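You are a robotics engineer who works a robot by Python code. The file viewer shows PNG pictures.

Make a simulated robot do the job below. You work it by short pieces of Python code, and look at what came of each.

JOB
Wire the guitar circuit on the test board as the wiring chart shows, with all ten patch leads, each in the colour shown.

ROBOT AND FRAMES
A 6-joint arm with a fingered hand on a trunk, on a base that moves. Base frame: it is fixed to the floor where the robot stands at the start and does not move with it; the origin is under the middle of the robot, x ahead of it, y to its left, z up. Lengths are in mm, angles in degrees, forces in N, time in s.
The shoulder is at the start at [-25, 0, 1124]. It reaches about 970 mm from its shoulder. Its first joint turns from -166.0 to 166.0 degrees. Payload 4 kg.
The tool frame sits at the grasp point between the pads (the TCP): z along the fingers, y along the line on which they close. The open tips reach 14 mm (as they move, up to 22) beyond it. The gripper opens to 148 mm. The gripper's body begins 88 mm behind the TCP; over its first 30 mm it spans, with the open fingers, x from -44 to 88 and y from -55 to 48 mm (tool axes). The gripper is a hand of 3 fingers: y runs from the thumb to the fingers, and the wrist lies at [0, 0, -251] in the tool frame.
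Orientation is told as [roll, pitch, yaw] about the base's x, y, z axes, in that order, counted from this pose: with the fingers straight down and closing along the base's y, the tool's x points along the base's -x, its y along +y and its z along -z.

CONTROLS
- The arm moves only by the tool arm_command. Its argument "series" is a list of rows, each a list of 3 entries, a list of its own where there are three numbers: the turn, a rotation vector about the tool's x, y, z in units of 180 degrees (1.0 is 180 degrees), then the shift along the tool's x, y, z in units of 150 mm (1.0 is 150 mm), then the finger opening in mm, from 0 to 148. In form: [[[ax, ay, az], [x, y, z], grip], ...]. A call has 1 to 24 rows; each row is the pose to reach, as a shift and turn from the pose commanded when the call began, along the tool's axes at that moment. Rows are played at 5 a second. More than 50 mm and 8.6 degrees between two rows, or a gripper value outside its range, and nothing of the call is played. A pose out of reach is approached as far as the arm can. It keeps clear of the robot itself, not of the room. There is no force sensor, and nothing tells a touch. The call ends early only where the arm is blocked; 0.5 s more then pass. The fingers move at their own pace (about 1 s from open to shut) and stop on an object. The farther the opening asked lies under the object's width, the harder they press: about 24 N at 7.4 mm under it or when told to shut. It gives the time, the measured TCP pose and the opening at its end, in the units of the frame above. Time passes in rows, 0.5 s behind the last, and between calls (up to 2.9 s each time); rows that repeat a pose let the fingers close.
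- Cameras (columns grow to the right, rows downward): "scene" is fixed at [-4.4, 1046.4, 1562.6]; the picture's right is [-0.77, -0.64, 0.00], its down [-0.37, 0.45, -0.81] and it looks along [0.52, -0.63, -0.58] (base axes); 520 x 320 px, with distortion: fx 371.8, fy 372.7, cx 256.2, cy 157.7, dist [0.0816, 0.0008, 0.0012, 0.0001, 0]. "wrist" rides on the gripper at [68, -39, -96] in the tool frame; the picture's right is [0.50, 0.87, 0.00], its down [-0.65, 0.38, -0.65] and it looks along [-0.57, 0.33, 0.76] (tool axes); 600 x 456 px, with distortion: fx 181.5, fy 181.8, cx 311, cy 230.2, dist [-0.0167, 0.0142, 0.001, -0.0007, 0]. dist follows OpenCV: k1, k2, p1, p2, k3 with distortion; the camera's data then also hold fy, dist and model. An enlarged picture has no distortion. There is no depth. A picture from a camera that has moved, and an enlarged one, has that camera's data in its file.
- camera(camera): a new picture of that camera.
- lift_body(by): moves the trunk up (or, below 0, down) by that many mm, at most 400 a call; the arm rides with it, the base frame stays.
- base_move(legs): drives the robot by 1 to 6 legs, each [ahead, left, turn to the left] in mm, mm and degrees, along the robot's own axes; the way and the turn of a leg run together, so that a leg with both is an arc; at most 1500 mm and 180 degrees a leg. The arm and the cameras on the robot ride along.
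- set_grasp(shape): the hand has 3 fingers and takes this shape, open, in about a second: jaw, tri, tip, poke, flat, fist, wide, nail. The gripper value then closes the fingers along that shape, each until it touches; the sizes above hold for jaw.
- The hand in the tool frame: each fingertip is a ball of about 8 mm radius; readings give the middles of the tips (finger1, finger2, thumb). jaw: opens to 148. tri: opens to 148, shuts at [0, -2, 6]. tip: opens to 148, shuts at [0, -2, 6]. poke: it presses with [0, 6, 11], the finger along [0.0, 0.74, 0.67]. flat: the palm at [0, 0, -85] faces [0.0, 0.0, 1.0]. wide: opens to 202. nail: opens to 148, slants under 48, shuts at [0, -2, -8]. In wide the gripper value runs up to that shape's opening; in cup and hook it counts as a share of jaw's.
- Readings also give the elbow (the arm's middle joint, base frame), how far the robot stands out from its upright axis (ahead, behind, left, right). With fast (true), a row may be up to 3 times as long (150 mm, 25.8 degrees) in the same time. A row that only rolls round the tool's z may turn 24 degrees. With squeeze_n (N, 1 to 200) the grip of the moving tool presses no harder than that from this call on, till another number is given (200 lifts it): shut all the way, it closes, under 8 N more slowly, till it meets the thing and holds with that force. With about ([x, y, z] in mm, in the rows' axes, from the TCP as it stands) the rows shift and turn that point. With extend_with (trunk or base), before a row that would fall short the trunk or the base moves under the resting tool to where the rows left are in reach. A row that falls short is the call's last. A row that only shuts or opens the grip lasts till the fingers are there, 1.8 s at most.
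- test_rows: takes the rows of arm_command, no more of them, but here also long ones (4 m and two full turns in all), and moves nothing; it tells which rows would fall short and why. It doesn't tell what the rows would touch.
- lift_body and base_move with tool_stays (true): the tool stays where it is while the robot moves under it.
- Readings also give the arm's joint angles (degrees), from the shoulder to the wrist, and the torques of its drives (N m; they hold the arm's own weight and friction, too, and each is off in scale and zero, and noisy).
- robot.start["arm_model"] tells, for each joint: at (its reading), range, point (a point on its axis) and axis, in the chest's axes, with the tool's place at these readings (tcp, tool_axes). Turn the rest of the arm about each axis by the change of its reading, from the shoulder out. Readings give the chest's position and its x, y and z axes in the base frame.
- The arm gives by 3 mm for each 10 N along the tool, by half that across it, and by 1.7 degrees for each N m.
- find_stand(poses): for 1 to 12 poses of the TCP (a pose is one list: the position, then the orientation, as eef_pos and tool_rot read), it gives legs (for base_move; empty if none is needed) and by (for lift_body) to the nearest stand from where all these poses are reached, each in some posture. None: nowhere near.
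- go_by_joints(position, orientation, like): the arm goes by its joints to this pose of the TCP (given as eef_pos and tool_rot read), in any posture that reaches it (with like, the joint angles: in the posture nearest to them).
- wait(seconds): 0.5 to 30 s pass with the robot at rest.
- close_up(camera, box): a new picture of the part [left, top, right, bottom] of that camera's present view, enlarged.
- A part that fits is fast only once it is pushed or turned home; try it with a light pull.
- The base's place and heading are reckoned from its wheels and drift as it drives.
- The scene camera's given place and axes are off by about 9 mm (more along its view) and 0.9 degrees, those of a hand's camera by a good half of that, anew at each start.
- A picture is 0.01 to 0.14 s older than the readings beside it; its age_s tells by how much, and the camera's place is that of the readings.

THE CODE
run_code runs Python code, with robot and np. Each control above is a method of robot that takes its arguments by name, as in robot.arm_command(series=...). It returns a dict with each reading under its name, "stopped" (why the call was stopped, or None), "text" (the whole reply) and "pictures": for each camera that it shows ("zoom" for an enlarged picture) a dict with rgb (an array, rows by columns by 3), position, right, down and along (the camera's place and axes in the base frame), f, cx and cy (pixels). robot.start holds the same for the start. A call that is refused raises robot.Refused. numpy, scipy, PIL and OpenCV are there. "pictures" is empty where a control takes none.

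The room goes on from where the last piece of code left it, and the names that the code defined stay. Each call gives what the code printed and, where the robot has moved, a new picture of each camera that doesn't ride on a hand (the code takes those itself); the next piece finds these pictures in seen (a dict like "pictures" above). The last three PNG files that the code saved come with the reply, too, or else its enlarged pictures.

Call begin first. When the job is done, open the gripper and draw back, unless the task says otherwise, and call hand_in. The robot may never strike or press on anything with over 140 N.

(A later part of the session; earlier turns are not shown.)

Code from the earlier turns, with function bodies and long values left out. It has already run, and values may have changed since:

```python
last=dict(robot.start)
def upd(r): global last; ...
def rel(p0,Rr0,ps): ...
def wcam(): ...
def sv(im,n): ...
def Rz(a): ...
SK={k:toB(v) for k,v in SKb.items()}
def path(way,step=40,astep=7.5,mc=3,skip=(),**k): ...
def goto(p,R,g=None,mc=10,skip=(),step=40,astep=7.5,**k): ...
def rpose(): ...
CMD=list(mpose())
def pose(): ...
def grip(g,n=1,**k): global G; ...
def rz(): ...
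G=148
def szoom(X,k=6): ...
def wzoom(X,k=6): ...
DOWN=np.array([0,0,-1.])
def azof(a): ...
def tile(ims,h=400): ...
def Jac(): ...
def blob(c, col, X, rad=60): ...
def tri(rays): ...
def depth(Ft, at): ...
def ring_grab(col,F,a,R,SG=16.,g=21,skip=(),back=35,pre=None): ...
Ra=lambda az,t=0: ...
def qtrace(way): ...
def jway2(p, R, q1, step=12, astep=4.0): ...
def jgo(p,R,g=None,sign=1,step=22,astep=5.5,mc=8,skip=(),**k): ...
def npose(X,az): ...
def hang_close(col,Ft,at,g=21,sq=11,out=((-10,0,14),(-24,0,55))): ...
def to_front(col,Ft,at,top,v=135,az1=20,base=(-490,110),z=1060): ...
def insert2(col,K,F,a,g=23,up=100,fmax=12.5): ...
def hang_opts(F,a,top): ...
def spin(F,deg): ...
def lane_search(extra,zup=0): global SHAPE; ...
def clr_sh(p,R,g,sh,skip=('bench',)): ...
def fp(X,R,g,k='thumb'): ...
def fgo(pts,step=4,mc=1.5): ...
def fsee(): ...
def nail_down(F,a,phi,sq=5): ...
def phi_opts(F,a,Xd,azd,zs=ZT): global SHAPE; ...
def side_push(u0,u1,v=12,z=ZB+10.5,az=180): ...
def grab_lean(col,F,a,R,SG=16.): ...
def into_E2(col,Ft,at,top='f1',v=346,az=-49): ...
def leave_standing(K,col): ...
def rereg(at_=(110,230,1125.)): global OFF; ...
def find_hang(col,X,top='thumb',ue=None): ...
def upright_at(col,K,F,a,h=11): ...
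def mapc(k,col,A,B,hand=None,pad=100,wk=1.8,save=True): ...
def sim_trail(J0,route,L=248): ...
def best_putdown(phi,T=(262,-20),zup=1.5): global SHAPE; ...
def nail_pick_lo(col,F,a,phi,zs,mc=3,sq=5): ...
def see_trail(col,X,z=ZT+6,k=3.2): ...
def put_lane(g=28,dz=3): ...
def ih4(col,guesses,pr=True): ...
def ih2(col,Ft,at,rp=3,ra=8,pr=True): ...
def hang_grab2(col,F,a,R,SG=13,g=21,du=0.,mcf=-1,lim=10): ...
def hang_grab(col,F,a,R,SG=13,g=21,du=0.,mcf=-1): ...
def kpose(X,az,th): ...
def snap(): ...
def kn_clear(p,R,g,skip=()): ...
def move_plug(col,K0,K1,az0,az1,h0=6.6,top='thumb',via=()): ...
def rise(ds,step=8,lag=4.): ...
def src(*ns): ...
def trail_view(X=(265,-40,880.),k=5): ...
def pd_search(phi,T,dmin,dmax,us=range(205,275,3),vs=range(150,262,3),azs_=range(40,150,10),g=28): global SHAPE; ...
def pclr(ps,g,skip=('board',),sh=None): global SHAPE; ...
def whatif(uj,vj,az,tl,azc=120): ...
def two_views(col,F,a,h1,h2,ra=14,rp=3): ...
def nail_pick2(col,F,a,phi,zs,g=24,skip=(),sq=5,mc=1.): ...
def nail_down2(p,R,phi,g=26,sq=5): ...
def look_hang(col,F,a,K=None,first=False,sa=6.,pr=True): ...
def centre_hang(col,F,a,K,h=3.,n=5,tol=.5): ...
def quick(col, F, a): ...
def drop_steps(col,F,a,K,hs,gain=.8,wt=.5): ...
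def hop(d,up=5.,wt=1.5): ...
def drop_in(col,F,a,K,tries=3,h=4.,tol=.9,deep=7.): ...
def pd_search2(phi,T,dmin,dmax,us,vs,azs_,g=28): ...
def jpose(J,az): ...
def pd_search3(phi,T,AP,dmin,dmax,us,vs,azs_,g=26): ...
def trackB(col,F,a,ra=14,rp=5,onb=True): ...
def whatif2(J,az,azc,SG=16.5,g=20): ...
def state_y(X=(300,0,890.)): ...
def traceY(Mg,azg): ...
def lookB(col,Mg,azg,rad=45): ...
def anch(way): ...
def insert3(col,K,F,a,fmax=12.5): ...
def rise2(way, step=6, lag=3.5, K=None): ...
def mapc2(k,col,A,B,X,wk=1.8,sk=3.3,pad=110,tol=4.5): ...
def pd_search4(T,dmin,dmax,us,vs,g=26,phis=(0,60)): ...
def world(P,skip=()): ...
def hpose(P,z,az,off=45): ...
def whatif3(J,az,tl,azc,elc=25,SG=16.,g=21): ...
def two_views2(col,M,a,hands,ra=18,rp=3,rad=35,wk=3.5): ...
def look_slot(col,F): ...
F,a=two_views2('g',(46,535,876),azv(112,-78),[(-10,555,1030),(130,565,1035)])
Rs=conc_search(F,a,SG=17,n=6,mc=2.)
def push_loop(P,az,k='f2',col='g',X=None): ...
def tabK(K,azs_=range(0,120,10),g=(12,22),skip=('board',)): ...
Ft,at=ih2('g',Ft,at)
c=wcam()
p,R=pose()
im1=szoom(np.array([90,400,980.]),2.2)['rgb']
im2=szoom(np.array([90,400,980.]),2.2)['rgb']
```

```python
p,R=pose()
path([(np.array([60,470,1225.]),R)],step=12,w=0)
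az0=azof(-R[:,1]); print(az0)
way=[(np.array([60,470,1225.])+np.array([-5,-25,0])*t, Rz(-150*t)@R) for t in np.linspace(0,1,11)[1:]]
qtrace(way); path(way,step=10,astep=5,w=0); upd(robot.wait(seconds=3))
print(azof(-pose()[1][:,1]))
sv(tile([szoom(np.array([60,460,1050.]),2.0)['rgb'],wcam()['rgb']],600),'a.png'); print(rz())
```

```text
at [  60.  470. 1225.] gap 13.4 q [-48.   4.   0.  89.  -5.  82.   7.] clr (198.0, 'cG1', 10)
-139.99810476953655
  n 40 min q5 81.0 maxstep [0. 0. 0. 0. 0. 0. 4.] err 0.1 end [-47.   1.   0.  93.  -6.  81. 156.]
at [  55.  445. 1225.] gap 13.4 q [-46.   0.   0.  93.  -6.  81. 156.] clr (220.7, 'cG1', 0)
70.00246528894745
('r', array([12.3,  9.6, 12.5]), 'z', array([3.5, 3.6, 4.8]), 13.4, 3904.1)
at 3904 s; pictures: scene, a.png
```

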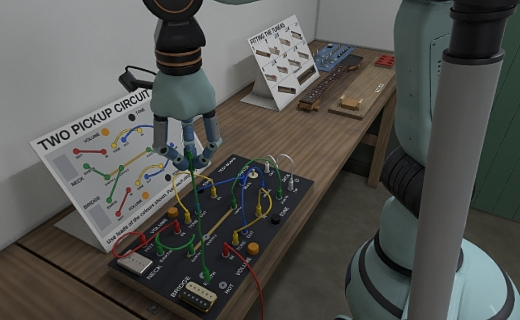

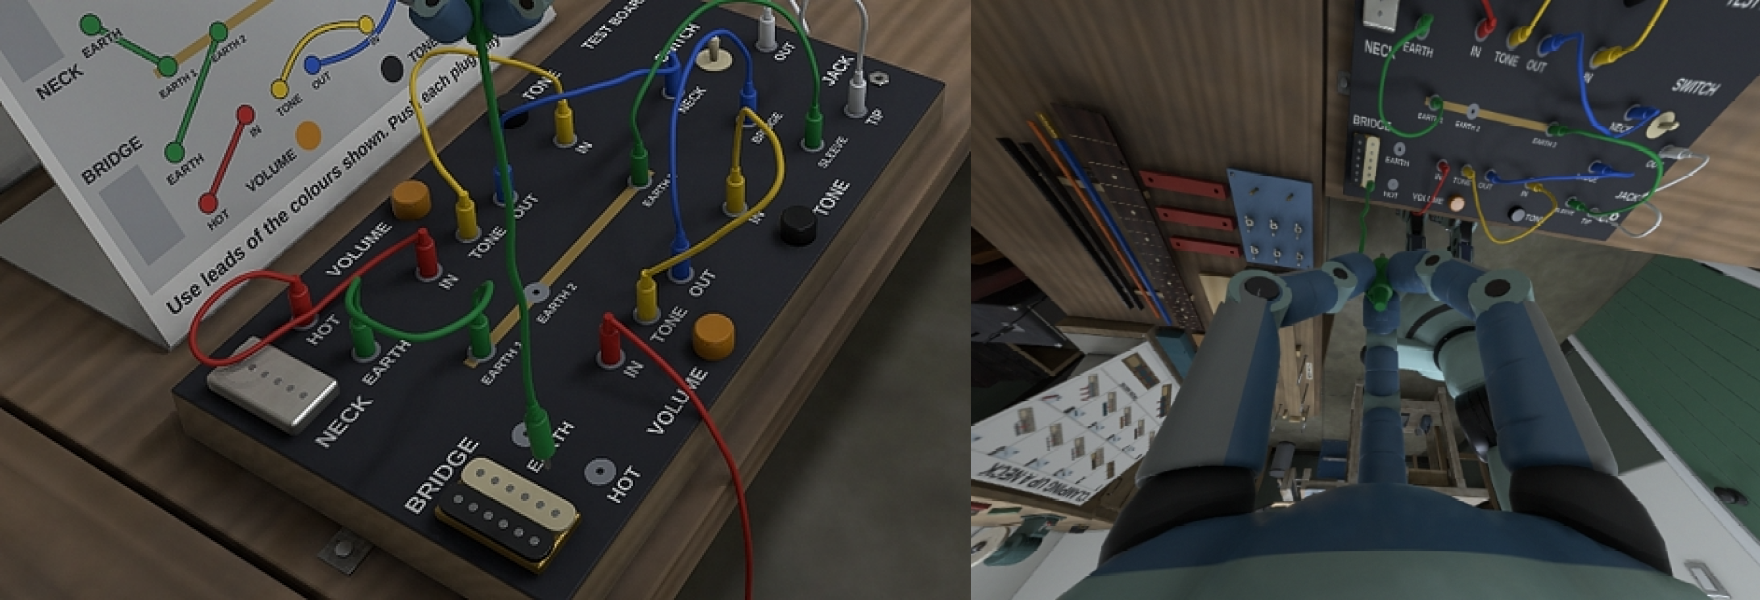

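```python
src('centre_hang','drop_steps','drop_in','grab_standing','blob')
Fh,ah=look_hang('g',np.array([45,460,950.]),DOWN,first=True)
print(Fh,ah,Fh+13.5*ah-pose()[0]); sv(tile(look_hang.ims,450),'a.png')
```

```text
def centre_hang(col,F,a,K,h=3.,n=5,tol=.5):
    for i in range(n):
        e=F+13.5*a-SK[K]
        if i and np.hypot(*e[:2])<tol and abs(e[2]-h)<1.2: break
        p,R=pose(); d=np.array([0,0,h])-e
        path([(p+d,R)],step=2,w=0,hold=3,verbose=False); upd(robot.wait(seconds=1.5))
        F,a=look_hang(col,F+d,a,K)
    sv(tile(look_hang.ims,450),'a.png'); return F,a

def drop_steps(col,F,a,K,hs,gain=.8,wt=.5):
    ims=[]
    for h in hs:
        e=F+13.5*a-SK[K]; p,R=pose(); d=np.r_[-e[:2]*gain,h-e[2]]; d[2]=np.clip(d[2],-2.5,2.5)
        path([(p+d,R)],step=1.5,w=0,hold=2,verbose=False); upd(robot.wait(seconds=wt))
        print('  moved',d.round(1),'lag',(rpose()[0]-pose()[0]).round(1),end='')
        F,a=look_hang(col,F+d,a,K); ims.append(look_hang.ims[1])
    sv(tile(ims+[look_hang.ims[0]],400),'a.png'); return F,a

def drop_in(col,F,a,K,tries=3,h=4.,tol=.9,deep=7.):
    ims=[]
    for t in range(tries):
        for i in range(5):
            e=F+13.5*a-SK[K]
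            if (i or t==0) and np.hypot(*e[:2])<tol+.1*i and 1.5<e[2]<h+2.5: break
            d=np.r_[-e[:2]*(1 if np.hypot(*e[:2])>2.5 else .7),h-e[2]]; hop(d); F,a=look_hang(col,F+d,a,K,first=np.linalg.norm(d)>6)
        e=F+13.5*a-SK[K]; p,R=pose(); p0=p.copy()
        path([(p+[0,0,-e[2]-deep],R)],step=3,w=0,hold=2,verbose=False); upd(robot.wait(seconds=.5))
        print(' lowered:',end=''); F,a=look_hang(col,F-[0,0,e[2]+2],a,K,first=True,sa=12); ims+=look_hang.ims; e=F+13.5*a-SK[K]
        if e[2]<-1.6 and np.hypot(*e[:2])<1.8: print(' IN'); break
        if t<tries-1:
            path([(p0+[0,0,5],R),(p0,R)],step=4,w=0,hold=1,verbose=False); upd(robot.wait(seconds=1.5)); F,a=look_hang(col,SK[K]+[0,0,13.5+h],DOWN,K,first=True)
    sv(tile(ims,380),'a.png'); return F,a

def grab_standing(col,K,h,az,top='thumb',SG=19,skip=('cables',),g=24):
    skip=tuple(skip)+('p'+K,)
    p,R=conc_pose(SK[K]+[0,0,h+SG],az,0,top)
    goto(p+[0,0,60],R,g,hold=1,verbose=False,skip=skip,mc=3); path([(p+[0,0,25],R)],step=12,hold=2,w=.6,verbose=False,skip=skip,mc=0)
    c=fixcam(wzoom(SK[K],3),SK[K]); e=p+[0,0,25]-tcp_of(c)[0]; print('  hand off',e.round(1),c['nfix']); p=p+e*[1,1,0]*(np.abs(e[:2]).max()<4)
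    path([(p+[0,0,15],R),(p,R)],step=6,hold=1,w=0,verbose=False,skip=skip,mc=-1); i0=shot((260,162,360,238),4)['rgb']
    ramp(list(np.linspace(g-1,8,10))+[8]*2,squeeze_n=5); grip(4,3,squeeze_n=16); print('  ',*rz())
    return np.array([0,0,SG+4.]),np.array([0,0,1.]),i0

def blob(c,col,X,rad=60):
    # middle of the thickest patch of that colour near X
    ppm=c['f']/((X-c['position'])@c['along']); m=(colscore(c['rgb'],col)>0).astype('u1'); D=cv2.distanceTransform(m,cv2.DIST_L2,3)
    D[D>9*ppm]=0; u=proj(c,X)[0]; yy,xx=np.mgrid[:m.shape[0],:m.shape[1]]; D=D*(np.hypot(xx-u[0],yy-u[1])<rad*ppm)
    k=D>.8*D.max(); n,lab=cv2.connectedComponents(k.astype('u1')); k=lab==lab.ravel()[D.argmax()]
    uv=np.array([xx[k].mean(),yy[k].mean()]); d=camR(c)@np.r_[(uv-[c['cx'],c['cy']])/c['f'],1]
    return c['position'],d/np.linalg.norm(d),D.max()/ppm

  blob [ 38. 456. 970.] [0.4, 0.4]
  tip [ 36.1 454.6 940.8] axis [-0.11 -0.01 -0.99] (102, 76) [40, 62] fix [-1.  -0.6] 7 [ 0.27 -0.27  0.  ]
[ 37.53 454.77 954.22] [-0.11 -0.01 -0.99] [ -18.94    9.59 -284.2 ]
at 3908 s; pictures: a.png
```

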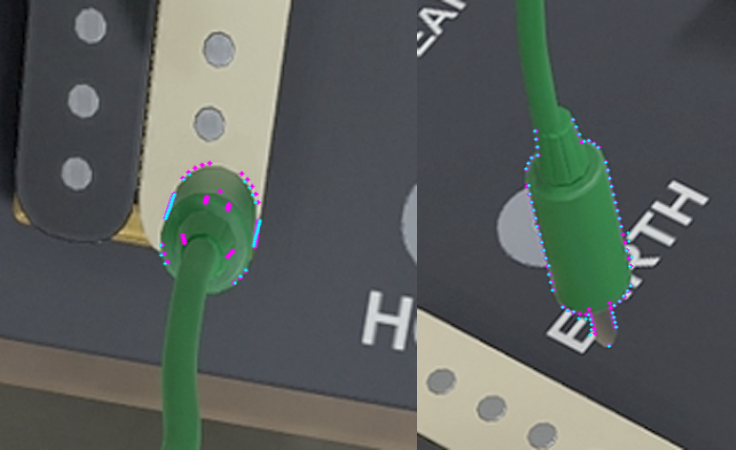

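```python
p,R=pose()
way=[(np.array([55,445,1225.])+np.array([10,-45,60])*t, Rz(115*t)@R) for t in np.linspace(0,1,9)[1:]]
R2_=way[-1][1]
way+=[(np.array([105,345,1285.]),R2_),(np.array([135,345,1275.]),R2_)]
qtrace(way); path(way,step=10,astep=5,w=0); upd(robot.wait(seconds=3))
print(azof(-pose()[1][:,1]))
off=Rz(115)@np.array([-18.94,9.59,-284.2]); tip=pose()[0]+off; print(tip)
Fh,ah=look_hang('g',tip+[0,0,13.5],DOWN,'E2',first=True)
sv(tile(look_hang.ims+[szoom(np.array([139,327,980.]),2.5)['rgb']],450),'a.png'); print(rz())
```

```text
n 40 min q5 82.0 maxstep [2. 1. 0. 1. 0. 0. 4.] err 0.2 end [-28.   2.   0.  81.  -3.  90.  21.]
at [ 135.  345. 1275.] gap 13.4 q [-28.   2.   0.  81.  -3.  90.  22.] clr (224.2, 'cG1', 0)
-174.99753471105257
[134.31 323.78 990.8 ]
  blob [ 119.  332. 1036.] [2.9, 2.9]
  tip [-18.1  -3.7 108.7] axis [ 0.11 -0.2  -0.97] (67, 52) [15, 52] fix [-0.6  0.5] 15 [ 0.43 -0.32  0.  ]
('r', array([12.3,  9.6, 12.5]), 'z', array([3.5, 3.6, 4.8]), 13.4, 3921.8)
at 3926 s; pictures: scene, a.png
```

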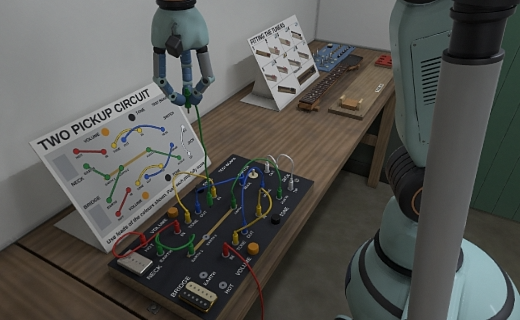

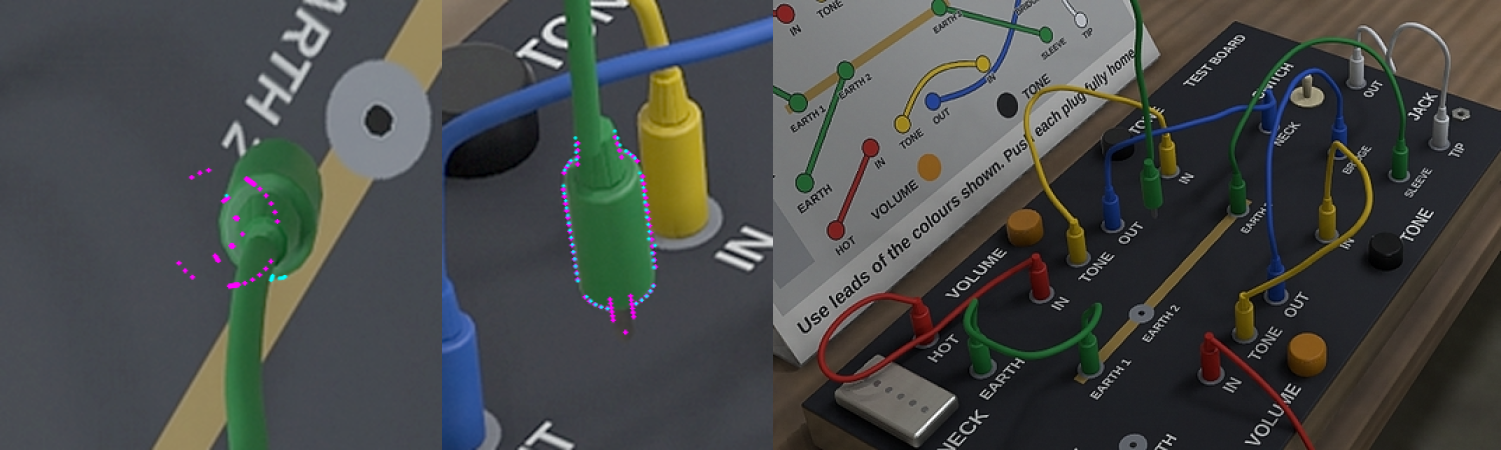

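```python
p,R=pose()
path([(p+[5,2,-55],R)],step=6,w=0,hold=2); upd(robot.wait(seconds=8))
tip=pose()[0]+off
for i in range(4):
    print(quick('g',tip+[0,0,13.5],DOWN).round(1)); upd(robot.wait(seconds=.7))
Fh,ah=look_hang('g',tip+[0,0,13.5],DOWN,'E2',first=True)
sv(tile(look_hang.ims+[szoom(np.array([139,327,940.]),3.5)['rgb']],450),'a.png'); print(rz())
```

```text
at [ 140.  347. 1220.] gap 13.4 q [-27.   3.   0.  89.  -3.  81.  21.] clr (228.5, 'cB1', 10)
[133.3 333.1]
[133.6 332.9]
[133.9 331.4]
[133.8 330.5]
  blob [134. 317. 957.] [4.1, 4.1]
  tip [-1.1 -9.6 28.7] axis [ 0.03 -0.07 -1.  ] (56, 46) [0, 56] fix [0.9 0.5] 16 [ 0.38 -0.37  0.  ]
('r', array([12.3,  9.6, 12.5]), 'z', array([3.5, 3.6, 4.8]), 13.4, 3943.3)
at 3948 s; pictures: scene, a.png
```

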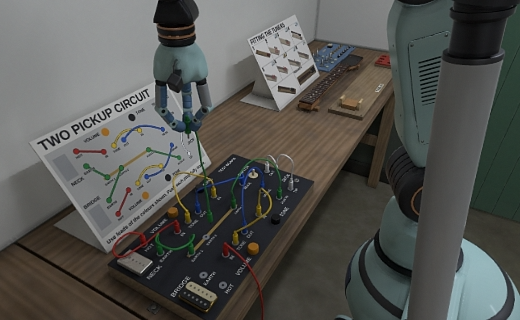

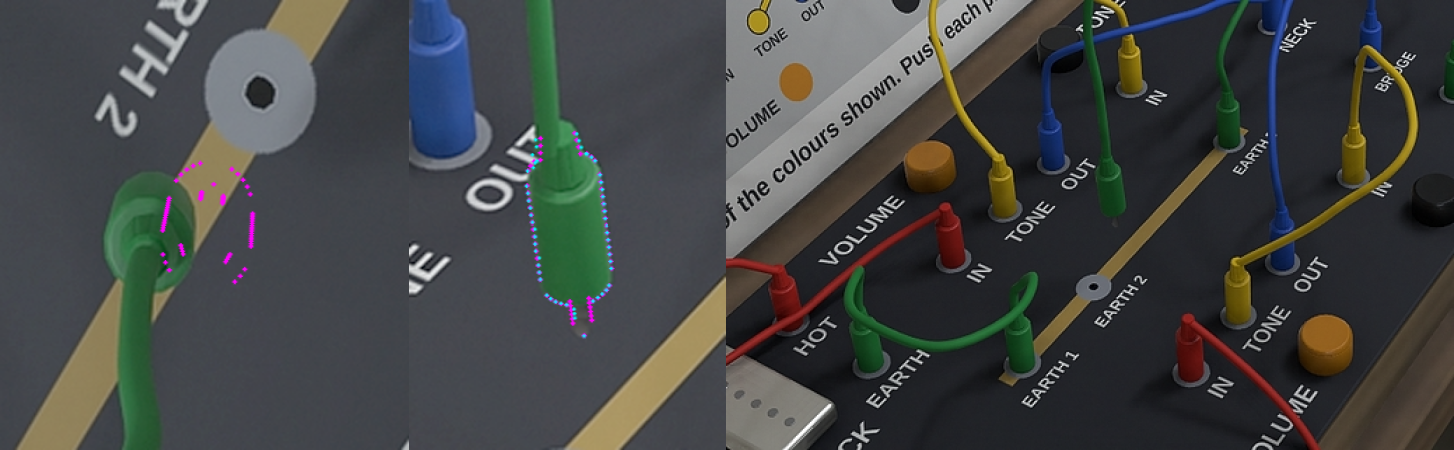

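```python
ims=[];ims2=[]
M=np.array([136,328,962.])
for i in range(4):
    c=wzoom(M,6); s=szoom(M,6); ims.append(c['rgb'][128:328,200:400]); ims2.append(s['rgb'][60:260,160:360])
    o,d,w=blob(c,'g',M,20); o2,d2,w2=blob(s,'g',M,25)
    print(last['t'],(o+d*(962-o[2])/d[2]).round(1),round(w,1),(o2+d2*(962-o2[2])/d2[2]).round(1),tri([(o,d,w),(o2,d2,w2)]))
    upd(robot.wait(seconds=.5))
sv(np.vstack([tile(ims,400),tile(ims2,400)]),'a.png')
```

```text
3943.3 [130.4 321.4 962. ] 5.8 [131.  322.7 962. ] (array([130.93, 321.72, 961.48]), [0.7, 0.7])
3951.7 [130.3 321.5 962. ] 5.8 [130.5 322.6 962. ] (array([130.64, 321.72, 961.39]), [0.5, 0.5])
3952.5 [132.3 323.9 962. ] 5.8 [132.2 323.5 962. ] (array([132.16, 323.83, 962.25]), [0.2, 0.2])
3953.3 [132.6 327.2 962. ] 5.9 [132.5 327.9 962. ] (array([132.82, 327.24, 961.36]), [0.2, 0.2])
at 3954 s; pictures: scene, a.png
```

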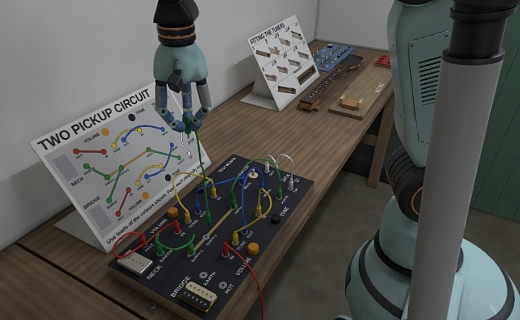

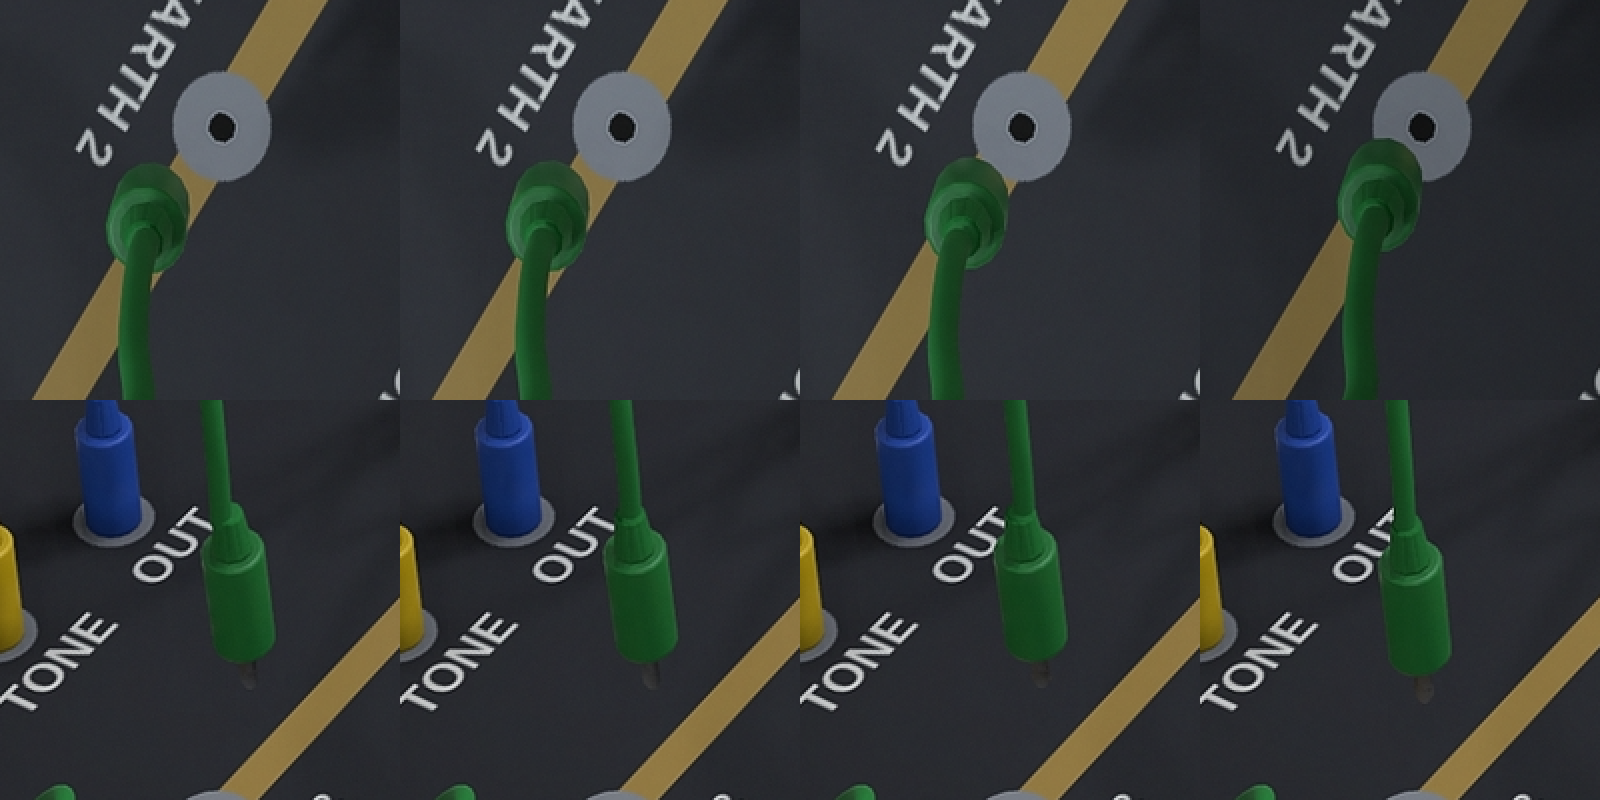

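```python
p,R=pose()
path([(p+[6.8,2.6,-28],R)],step=4,w=0,hold=1,verbose=False)
PH=pose()[0].copy()   # tip about 6.7 over the board
def peck(dz_down,dz_up,n=1,hold=1):
    R=pose()[1]; way=[]
    for i in range(n): way+=[(PH+[0,0,dz_down],R)]*(1+hold)+[(PH+[0,0,dz_up],R)]
    ps=[(w[0],w[1],G) for w in way]; p0,R0=pose()
    upd(robot.arm_command(series=rel(p0,R0,ps))); CMD[:]=[ps[-1][0],R]
peck(-8,-2,n=1,hold=3)
path([(PH+[0,0,-8],R)],step=4,w=0,hold=2,verbose=False)
Fh,ah=look_hang('g',SK['E2']+[0,0,13.5],DOWN,'E2',first=True,sa=10)
sv(tile(look_hang.ims,450),'a.png'); print(rpose()[0]-pose()[0])
```

```text
blob [123. 329. 959.] [7.8, 7.8]
  tip [  2.8 -39.1  -3.4] axis [ 0.02 -0.22 -0.97] (62, 47) [10, 52] fix [-0.4  0.9] 14 [ 0.36 -0.22  0.  ]
[ 0.53 -1.3  -1.3 ]
at 3962 s; pictures: scene, a.png
```

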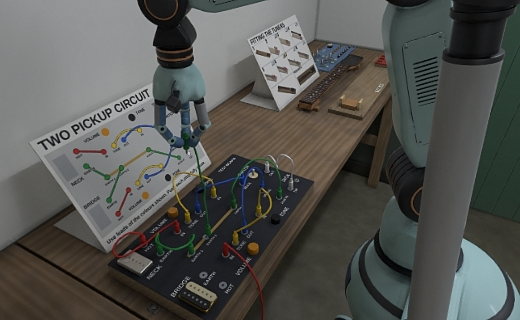

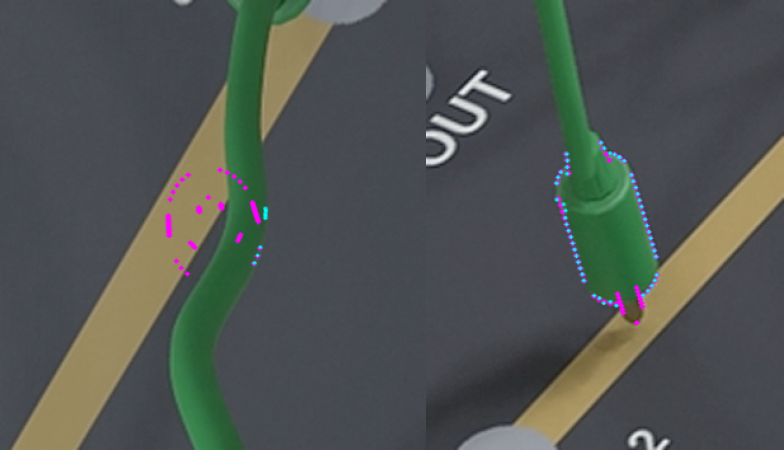

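```python
ims=[];ims2=[]
M=np.array([139,327,925.])
for i in range(3):
    c=wzoom(M,6); s=szoom(M,6); ims.append(c['rgb'][68:388,140:460]); ims2.append(s['rgb'][:,100:420])
    o,d,w=blob(c,'g',M,25); o2,d2,w2=blob(s,'g',M,30)
    print(last['t'],tri([(o,d,w),(o2,d2,w2)]))
    upd(robot.wait(seconds=.5))
sv(np.vstack([tile(ims,450),tile(ims2,450)]),'a.png'); print(pose()[0],rpose()[0])
```

```text
3961.0 (array([131.34, 326.32, 924.73]), [0.3, 0.3])
3962.3 (array([131.02, 326.94, 925.49]), [0.2, 0.2])
3962.8 (array([131.15, 326.74, 925.23]), [0.2, 0.2])
Traceback (most recent call last):
  File "code543", line 8, in <module>
    sv(np.vstack([tile(ims,450),tile(ims2,450)]),'a.png'); print(pose()[0],rpose()[0])
       ~~~~~~~~~^^^^^^^^^^^^^^^^^^^^^^^^^^^^^^^^
ValueError: all the input array dimensions except for the concatenation axis must match exactly, but along dimension 1, the array at index 0 has size 1350 and the array at index 1 has size 1344
at 3963 s; pictures: scene, 6688_zoom.png, 6691_zoom.png, 6692_zoom.png
```

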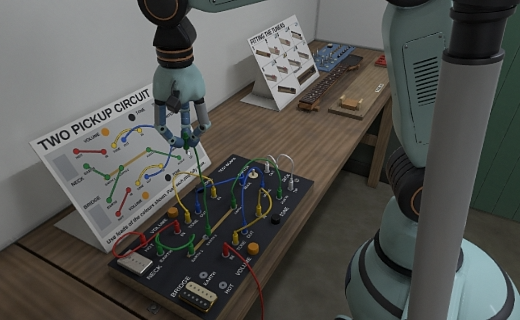

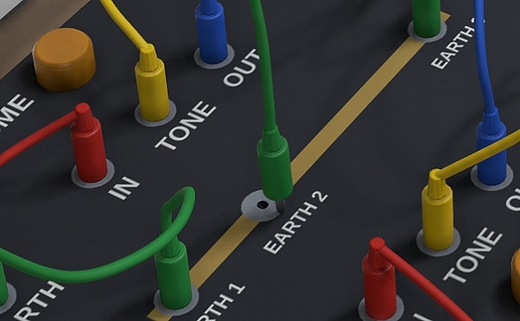

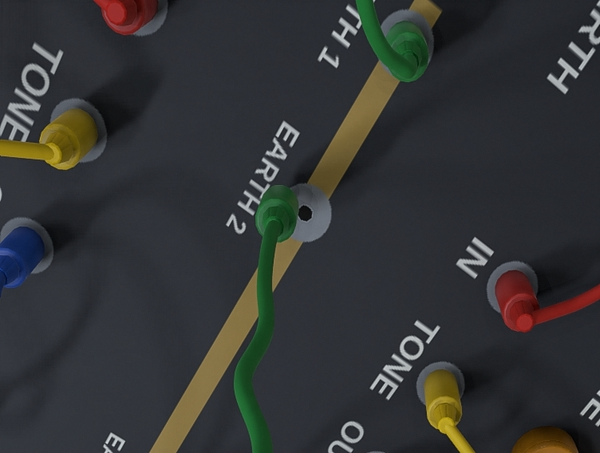

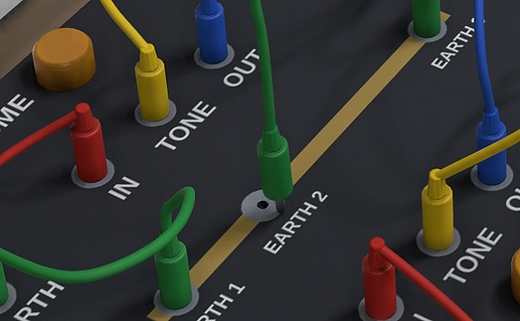

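```python
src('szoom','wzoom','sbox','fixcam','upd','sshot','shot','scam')
Fh,ah=look_hang('g',np.array([131,325,913.]),DOWN,'E2',first=True,sa=10)
sv(tile(look_hang.ims,450),'a.png'); print(rpose()[0]-pose()[0], PH, pose()[0])
```

```text
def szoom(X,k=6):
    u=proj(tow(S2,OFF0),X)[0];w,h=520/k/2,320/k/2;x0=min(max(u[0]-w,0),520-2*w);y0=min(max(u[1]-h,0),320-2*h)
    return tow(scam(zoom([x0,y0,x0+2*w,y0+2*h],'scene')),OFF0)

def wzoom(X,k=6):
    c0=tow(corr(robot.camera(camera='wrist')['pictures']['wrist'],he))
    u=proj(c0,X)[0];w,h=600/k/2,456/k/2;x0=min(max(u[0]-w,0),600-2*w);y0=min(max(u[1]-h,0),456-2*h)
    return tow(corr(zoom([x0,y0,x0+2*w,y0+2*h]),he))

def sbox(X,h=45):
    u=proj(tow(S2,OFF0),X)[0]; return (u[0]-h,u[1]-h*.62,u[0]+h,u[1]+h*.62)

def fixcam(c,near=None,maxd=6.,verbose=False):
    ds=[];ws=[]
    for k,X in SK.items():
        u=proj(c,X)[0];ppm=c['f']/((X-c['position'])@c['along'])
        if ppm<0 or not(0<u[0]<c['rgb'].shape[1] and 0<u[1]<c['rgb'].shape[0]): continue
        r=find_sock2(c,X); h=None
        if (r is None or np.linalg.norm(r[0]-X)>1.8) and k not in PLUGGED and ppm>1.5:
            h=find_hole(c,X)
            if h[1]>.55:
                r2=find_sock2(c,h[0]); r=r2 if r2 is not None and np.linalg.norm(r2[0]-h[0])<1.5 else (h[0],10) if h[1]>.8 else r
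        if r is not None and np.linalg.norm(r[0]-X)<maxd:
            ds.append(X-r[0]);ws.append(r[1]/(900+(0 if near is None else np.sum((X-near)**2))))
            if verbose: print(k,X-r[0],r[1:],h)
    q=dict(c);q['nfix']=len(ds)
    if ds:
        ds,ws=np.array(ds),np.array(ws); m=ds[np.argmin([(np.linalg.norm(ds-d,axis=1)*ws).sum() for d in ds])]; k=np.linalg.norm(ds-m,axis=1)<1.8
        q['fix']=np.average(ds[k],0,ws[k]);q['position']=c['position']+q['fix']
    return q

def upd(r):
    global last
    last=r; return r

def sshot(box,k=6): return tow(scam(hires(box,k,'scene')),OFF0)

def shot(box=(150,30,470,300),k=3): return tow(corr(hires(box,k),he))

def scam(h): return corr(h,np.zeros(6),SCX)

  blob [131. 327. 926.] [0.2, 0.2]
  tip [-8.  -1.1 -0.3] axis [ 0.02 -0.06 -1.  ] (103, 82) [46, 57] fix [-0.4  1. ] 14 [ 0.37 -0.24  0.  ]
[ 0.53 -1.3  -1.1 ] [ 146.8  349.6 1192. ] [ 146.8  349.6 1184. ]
at 3963 s; pictures: a.png
```

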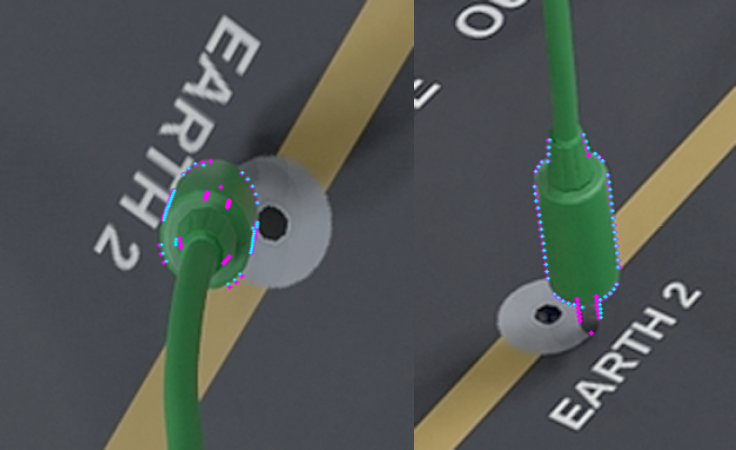

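```python
def peck(d=(0,0,0),up=5.5,air=0,hold=2,wt=.5):
    p,R=pose(); d=np.array(d,float); e=p+d
    ps=[(e+[0,0,up],R,G)]*(1+air)+[(e,R,G)]*(1+hold)
    upd(robot.arm_command(series=rel(p,R,ps))); CMD[:]=[e,R]
    if wt: upd(robot.wait(seconds=wt))
ims=[]
for i in range(3):
    peck()
    Fh,ah=look_hang('g',SK['E2']+[-3,0,13.5],DOWN,'E2',first=True,sa=10); ims+=look_hang.ims
sv(tile(ims,330),'a.png')
```

```text
blob [147. 328. 927.] [0.4, 0.4]
  tip [11.9 -2.4 -0.5] axis [ 0.15 -0.08 -0.99] (110, 89) [52, 58] fix [-0.3  0.9] 14 [ 0.43 -0.35  0.  ]
  blob [143. 332. 927.] [0.6, 0.6]
  tip [ 8.3  2.8 -0.2] axis [ 0.18 -0.02 -0.98] (106, 86) [50, 56] fix [-1.3 -0.1] 14 [ 0.42 -0.35  0.  ]
  blob [140. 329. 927.] [0.4, 0.4]
  tip [ 4.7 -0.4 -0.3] axis [ 0.15 -0.05 -0.99] (109, 90) [52, 57] fix [-1.3 -0.1] 14 [ 0.42 -0.35  0.  ]
at 3968 s; pictures: scene, a.png
```

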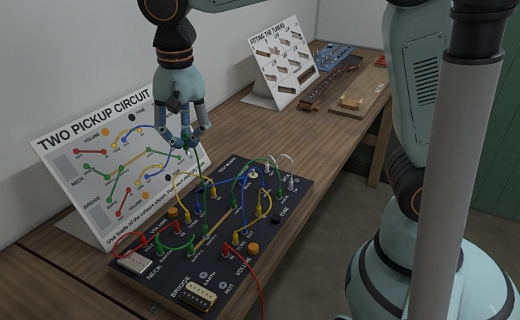

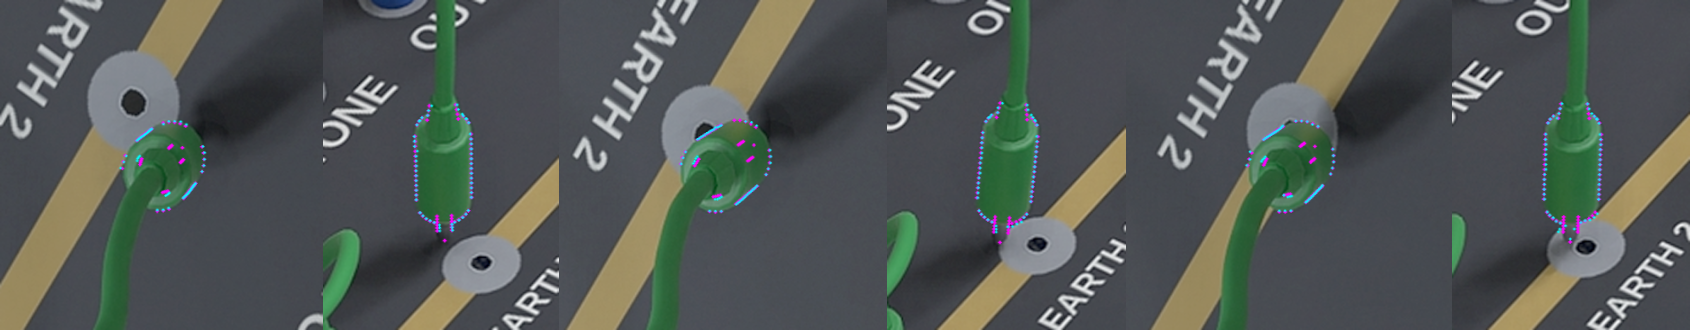

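```python
def peck_in(K,col,Fh,ah,n=6,gain=.45,up=5.):
    ims=[]
    for i in range(n):
        e=Fh+13.5*ah-SK[K]
        if np.hypot(*e[:2])<1.3 or e[2]<-1.2: break
        peck(np.r_[-gain*np.clip(e[:2],-5,5),0],up=up)
        Fh,ah=look_hang(col,SK[K]+[0,0,13.5],DOWN,K,first=True,sa=10); ims+=[look_hang.ims[1]]
    if ims: sv(tile(ims+[look_hang.ims[0]],330),'a.png')
    return Fh,ah
Fh,ah=peck_in('E2','g',Fh,ah); print(pose()[0])
```

```text
blob [140. 332. 927.] [0.0, 0.0]
  tip [ 5.4  0.5 -0.2] axis [ 0.18 -0.13 -0.98] (101, 86) [47, 54] fix [-0.   0.5] 14 [ 0.34 -0.2   0.  ]
  blob [143. 318. 926.] [0.0, 0.0]
  tip [  7.1 -13.3  -0.5] axis [ 0.12 -0.16 -0.98] (99, 89) [43, 56] fix [-0.2  0.2] 14 [ 0.36 -0.22  0.  ]
  blob [130. 333. 927.] [0.3, 0.3]
  tip [-6.8  3.9 -0.5] axis [ 0.1  -0.03 -0.99] (108, 69) [52, 56] fix [ 0.7 -0.8] 14 [ 0.36 -0.22  0.  ]
  blob [132. 341. 928.] [1.0, 1.0]
  tip [-3.5 14.3 -0.3] axis [ 0.15  0.1  -0.98] (107, 89) [52, 55] fix [0.2 0. ] 14 [ 0.34 -0.21  0.  ]
  blob [153. 317. 927.] [0.2, 0.2]
  tip [ 17.4 -14.4  -0.4] axis [ 0.12 -0.15 -0.98] (100, 74) [47, 53] fix [1.  1.3] 14 [ 0.36 -0.22  0.  ]
  blob [123. 328. 927.] [0.1, 0.1]
  tip [-15.   -1.8  -0.4] axis [ 0.03 -0.06 -1.  ] (107, 80) [48, 59] fix [-1.   1.7] 14 [ 0.36 -0.22  0.  ]
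[ 141.77  350.07 1184.  ]
at 3976 s; pictures: scene, a.png
```

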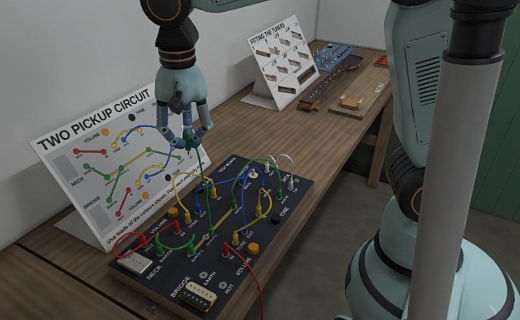

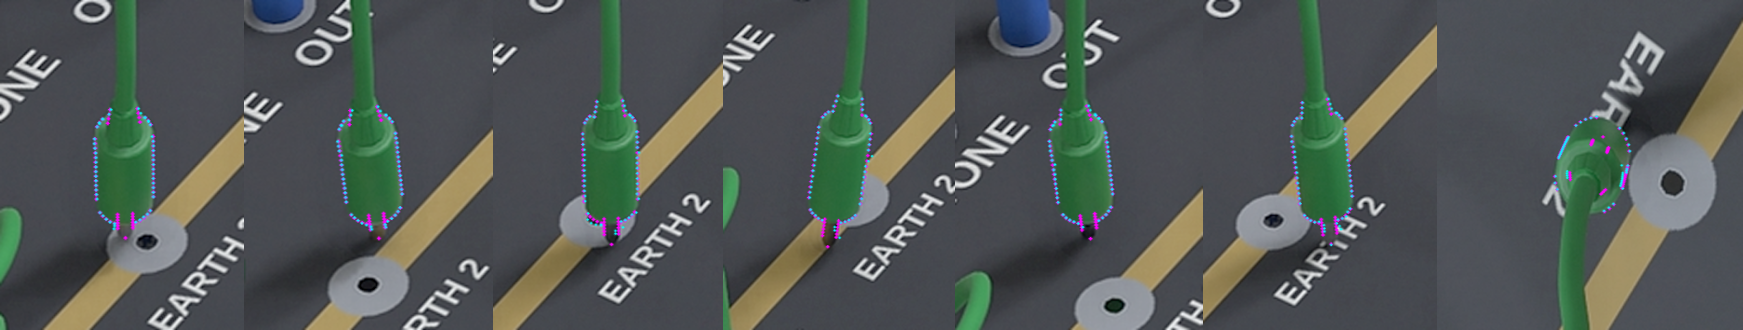

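```python
import time
p,R=pose(); path([(p+[0,0,7],R)],step=4,w=0,hold=1,verbose=False)
def samp(n=5,z=931.):
    out=[]
    for i in range(n):
        c=wzoom(np.array([139,327,z]),6); o,d,w=blob(c,'g',np.array([139,327,z]),24); out.append((o+d*(z-o[2])/d[2])[:2]-SK['E2'][:2]); upd(robot.wait(seconds=.6))
    return np.array(out)
for j in range(3):
    t0=time.time(); upd(robot.wait(seconds=30)); s_=samp(); print(last['t'],round(time.time()-t0),s_.round(1).tolist())
sv(szoom(SK['E2']+[0,0,20],6)['rgb'],'a.png')
```

```text
4010.4 37 [[-4.5, 1.0], [-4.4, 0.8], [-4.3, 0.7], [-3.4, -0.9], [-3.9, 0.0]]
4044.7 38 [[-4.3, 0.8], [-4.3, 0.8], [-4.3, 0.9], [-4.3, 0.8], [-4.3, 0.5]]
4078.7 38 [[-4.3, 0.6], [-4.3, 0.9], [-4.2, 0.6], [-4.3, 0.9], [-4.3, 0.7]]
at 4079 s; pictures: scene, a.png
```

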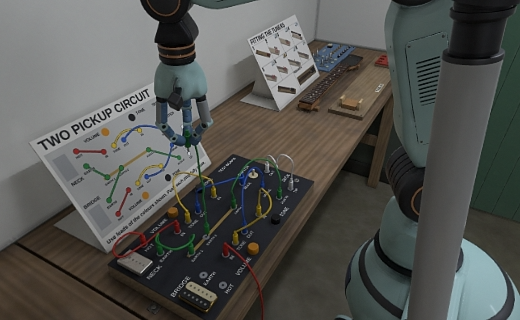

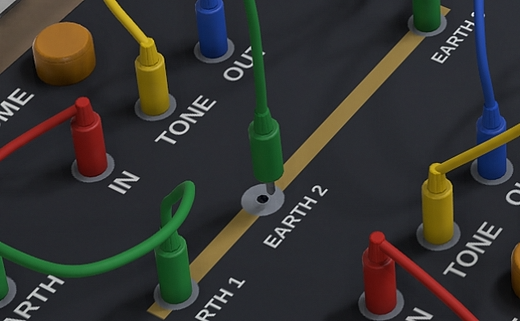

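```python
Fh,ah=look_hang('g',SK['E2']+[-4,0,18],DOWN,'E2',first=True,sa=8)
Fh,ah=look_hang('g',Fh,ah,'E2')
sv(tile(look_hang.ims,500),'a.png'); print(pose()[0],rpose()[0]-pose()[0])
```

```text
blob [134. 329. 932.] [0.0, 0.0]
  tip [-4.  -0.9  5. ] axis [ 0.05 -0.08 -1.  ] (105, 87) [48, 57] fix [-1.1  0.2] 14 [ 0.41 -0.33  0.  ]
  tip [-4.  -0.7  5. ] axis [ 0.05 -0.07 -1.  ] (105, 82) [48, 57] fix [-1.1  0.3] 14 [ 0.41 -0.33  0.  ]
[ 141.77  350.07 1191.  ] [-0.01 -0.51 -1.6 ]
at 4088 s; pictures: a.png
```

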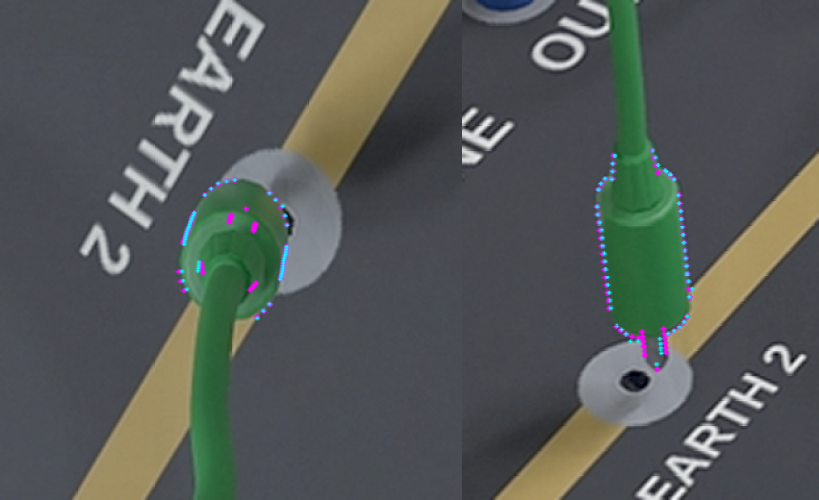

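```python
p,R=pose(); path([(p+[4,.8,-2],R)],step=5,w=0,hold=1,verbose=False)
print(samp(6,930.).round(1).tolist())
upd(robot.wait(seconds=25)); print(samp(4,930.).round(1).tolist())
Fh,ah=look_hang('g',SK['E2']+[0,0,16.5],DOWN,'E2',first=True,sa=8)
sv(tile(look_hang.ims,500),'a.png'); print(pose()[0],rpose()[0]-pose()[0])
```

```text
[[1.5, 2.5], [-2.5, 1.5], [-4.2, 1.4], [-2.3, 1.5], [-0.9, 2.4], [-0.0, 1.9]]
[[-1.3, 1.7], [-1.4, 1.8], [-1.4, 1.6], [-1.4, 1.9]]
  blob [138. 329. 931.] [0.0, 0.0]
  tip [ 0.1 -0.7  3.1] axis [ 0.05 -0.08 -1.  ] (105, 87) [48, 57] fix [ 0.1 -0.3] 14 [ 0.42 -0.34  0.  ]
[ 145.77  350.87 1189.  ] [ 0.43 -1.46 -1.5 ]
at 4126 s; pictures: scene, a.png
```

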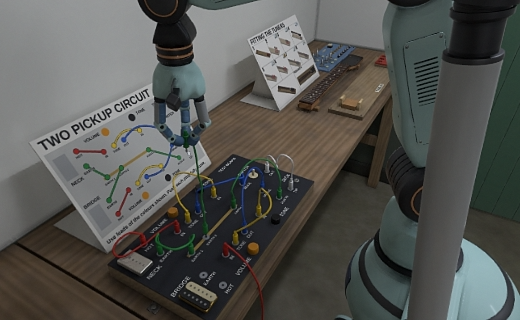

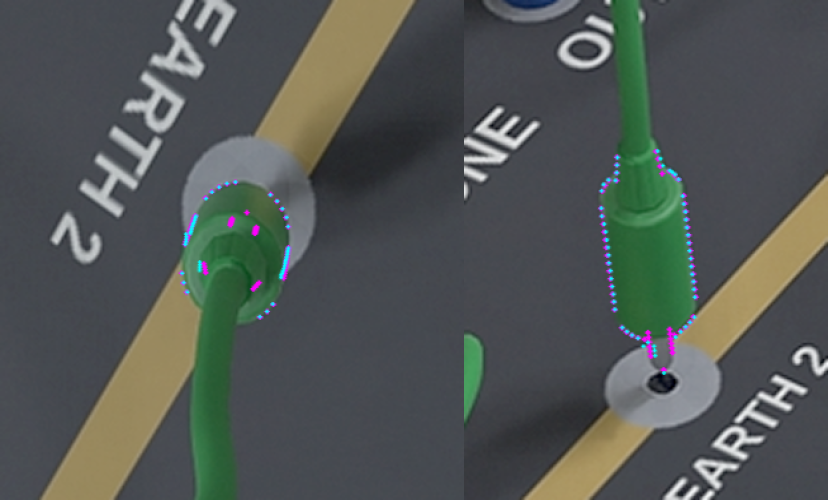

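```python
p,R=pose(); path([(p+[0,.4,-5],R),(p+[0,.4,-10],R)],step=5,w=0,hold=2,verbose=False); upd(robot.wait(seconds=1))
Fh,ah=look_hang('g',SK['E2']+[0,0,9],DOWN,'E2',first=True,sa=10)
sv(tile(look_hang.ims,500),'a.png'); print(pose()[0],rpose()[0]-pose()[0])
```

```text
blob [135. 328. 927.] [1.7, 1.7]
  tip [ 0.2 -0.2 -2.4] axis [ 0.13  0.1  -0.99] (109, 89) [52, 57] fix [0.1 1. ] 14 [ 0.42 -0.34  0.  ]
[ 145.77  351.27 1179.  ] [ 0.36 -2.87 -1.2 ]
at 4131 s; pictures: scene, a.png
```

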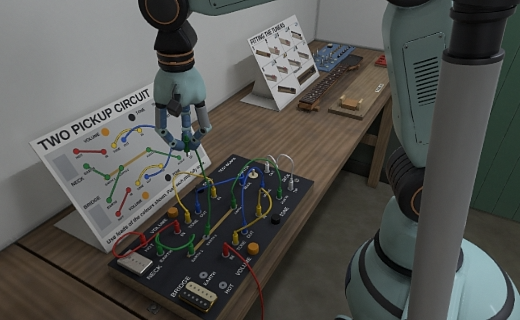

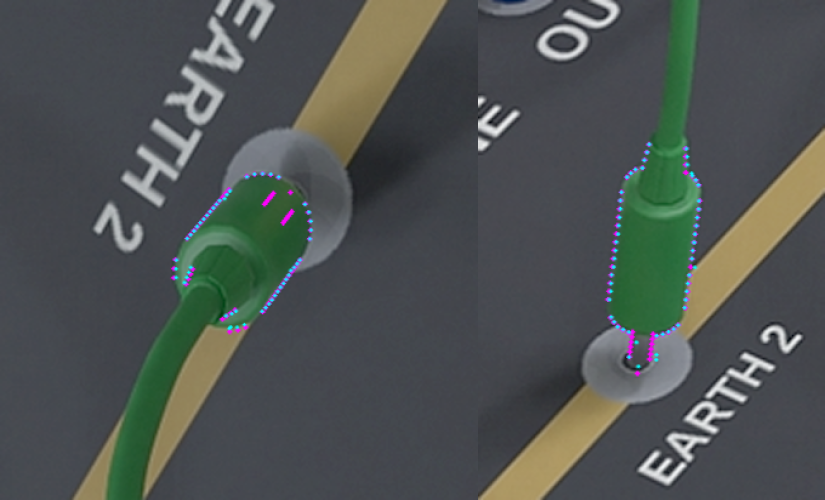

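```python
ims=[]
def steer(d,step=4,wt=1.):
    global Fh,ah
    p,R=pose(); path([(p+np.array(d,float),R)],step=step,w=0,hold=2,verbose=False); upd(robot.wait(seconds=wt))
    print(d,end=''); Fh,ah=look_hang('g',Fh,ah,'E2',sa=10); ims.extend(look_hang.ims)
steer([8,7,1]); steer([8,7,0])
sv(tile(ims,400),'a.png'); print(pose()[0],rpose()[0]-pose()[0])
```

```text
[8, 7, 1]  tip [ 0.2 -0.4 -2.3] axis [ 0.15 -0.03 -0.99] (109, 88) [52, 57] fix [-0.4 -0.5] 14 [ 0.42 -0.35  0.  ]
[8, 7, 0]  tip [ 0.2 -0.3 -2.4] axis [ 0.09 -0.08 -0.99] (109, 88) [52, 57] fix [-0.   1.8] 14 [ 0.41 -0.34  0.  ]
[ 161.77  365.27 1180.  ] [ 0.6  -0.88 -2.6 ]
at 4135 s; pictures: scene, a.png
```

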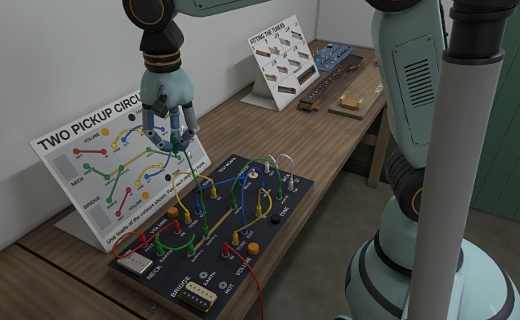

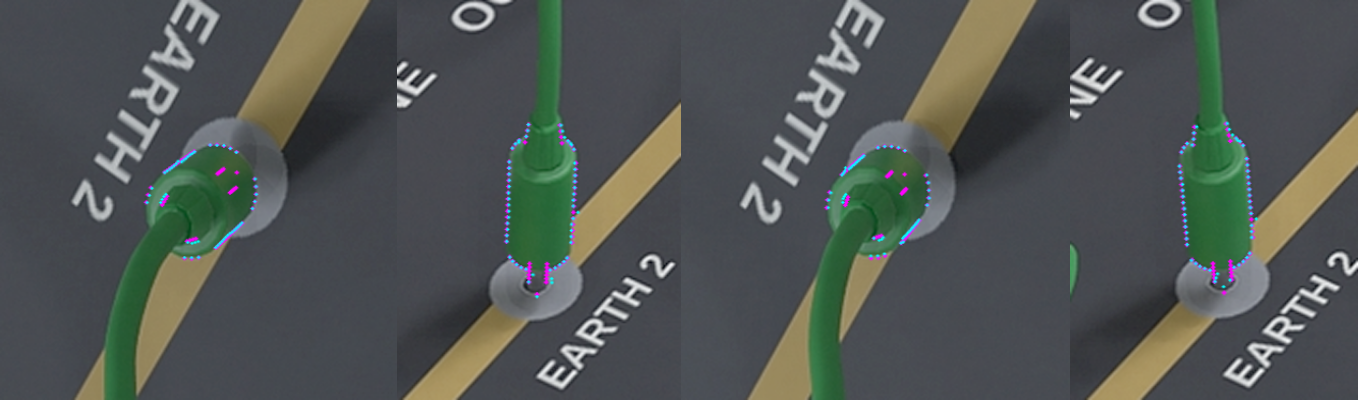

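```python
ims=[]
steer([8,-6,0]); 
d=np.clip(np.r_[ah[:2]*70,0],-8,8).round(1); steer(list(d))
sv(tile(ims,400),'a.png'); print(pose()[0],rpose()[0]-pose()[0])
```

```text
[8, -6, 0]  tip [ 0.2 -0.4 -2.5] axis [-0.08 -0.14 -0.99] (102, 84) [44, 58] fix [-0.   0.4] 15 [ 0.41 -0.33  0.  ]
[np.float64(-5.5), np.float64(-8.0), np.float64(0.0)]  tip [-0.  -0.  -2.8] axis [-0.16  0.04 -0.99] (102, 82) [44, 58] fix [0.1 1.1] 15 [ 0.38 -0.36  0.  ]
[ 164.27  351.27 1180.  ] [ 1.68 -0.28 -2.2 ]
at 4140 s; pictures: scene, a.png
```

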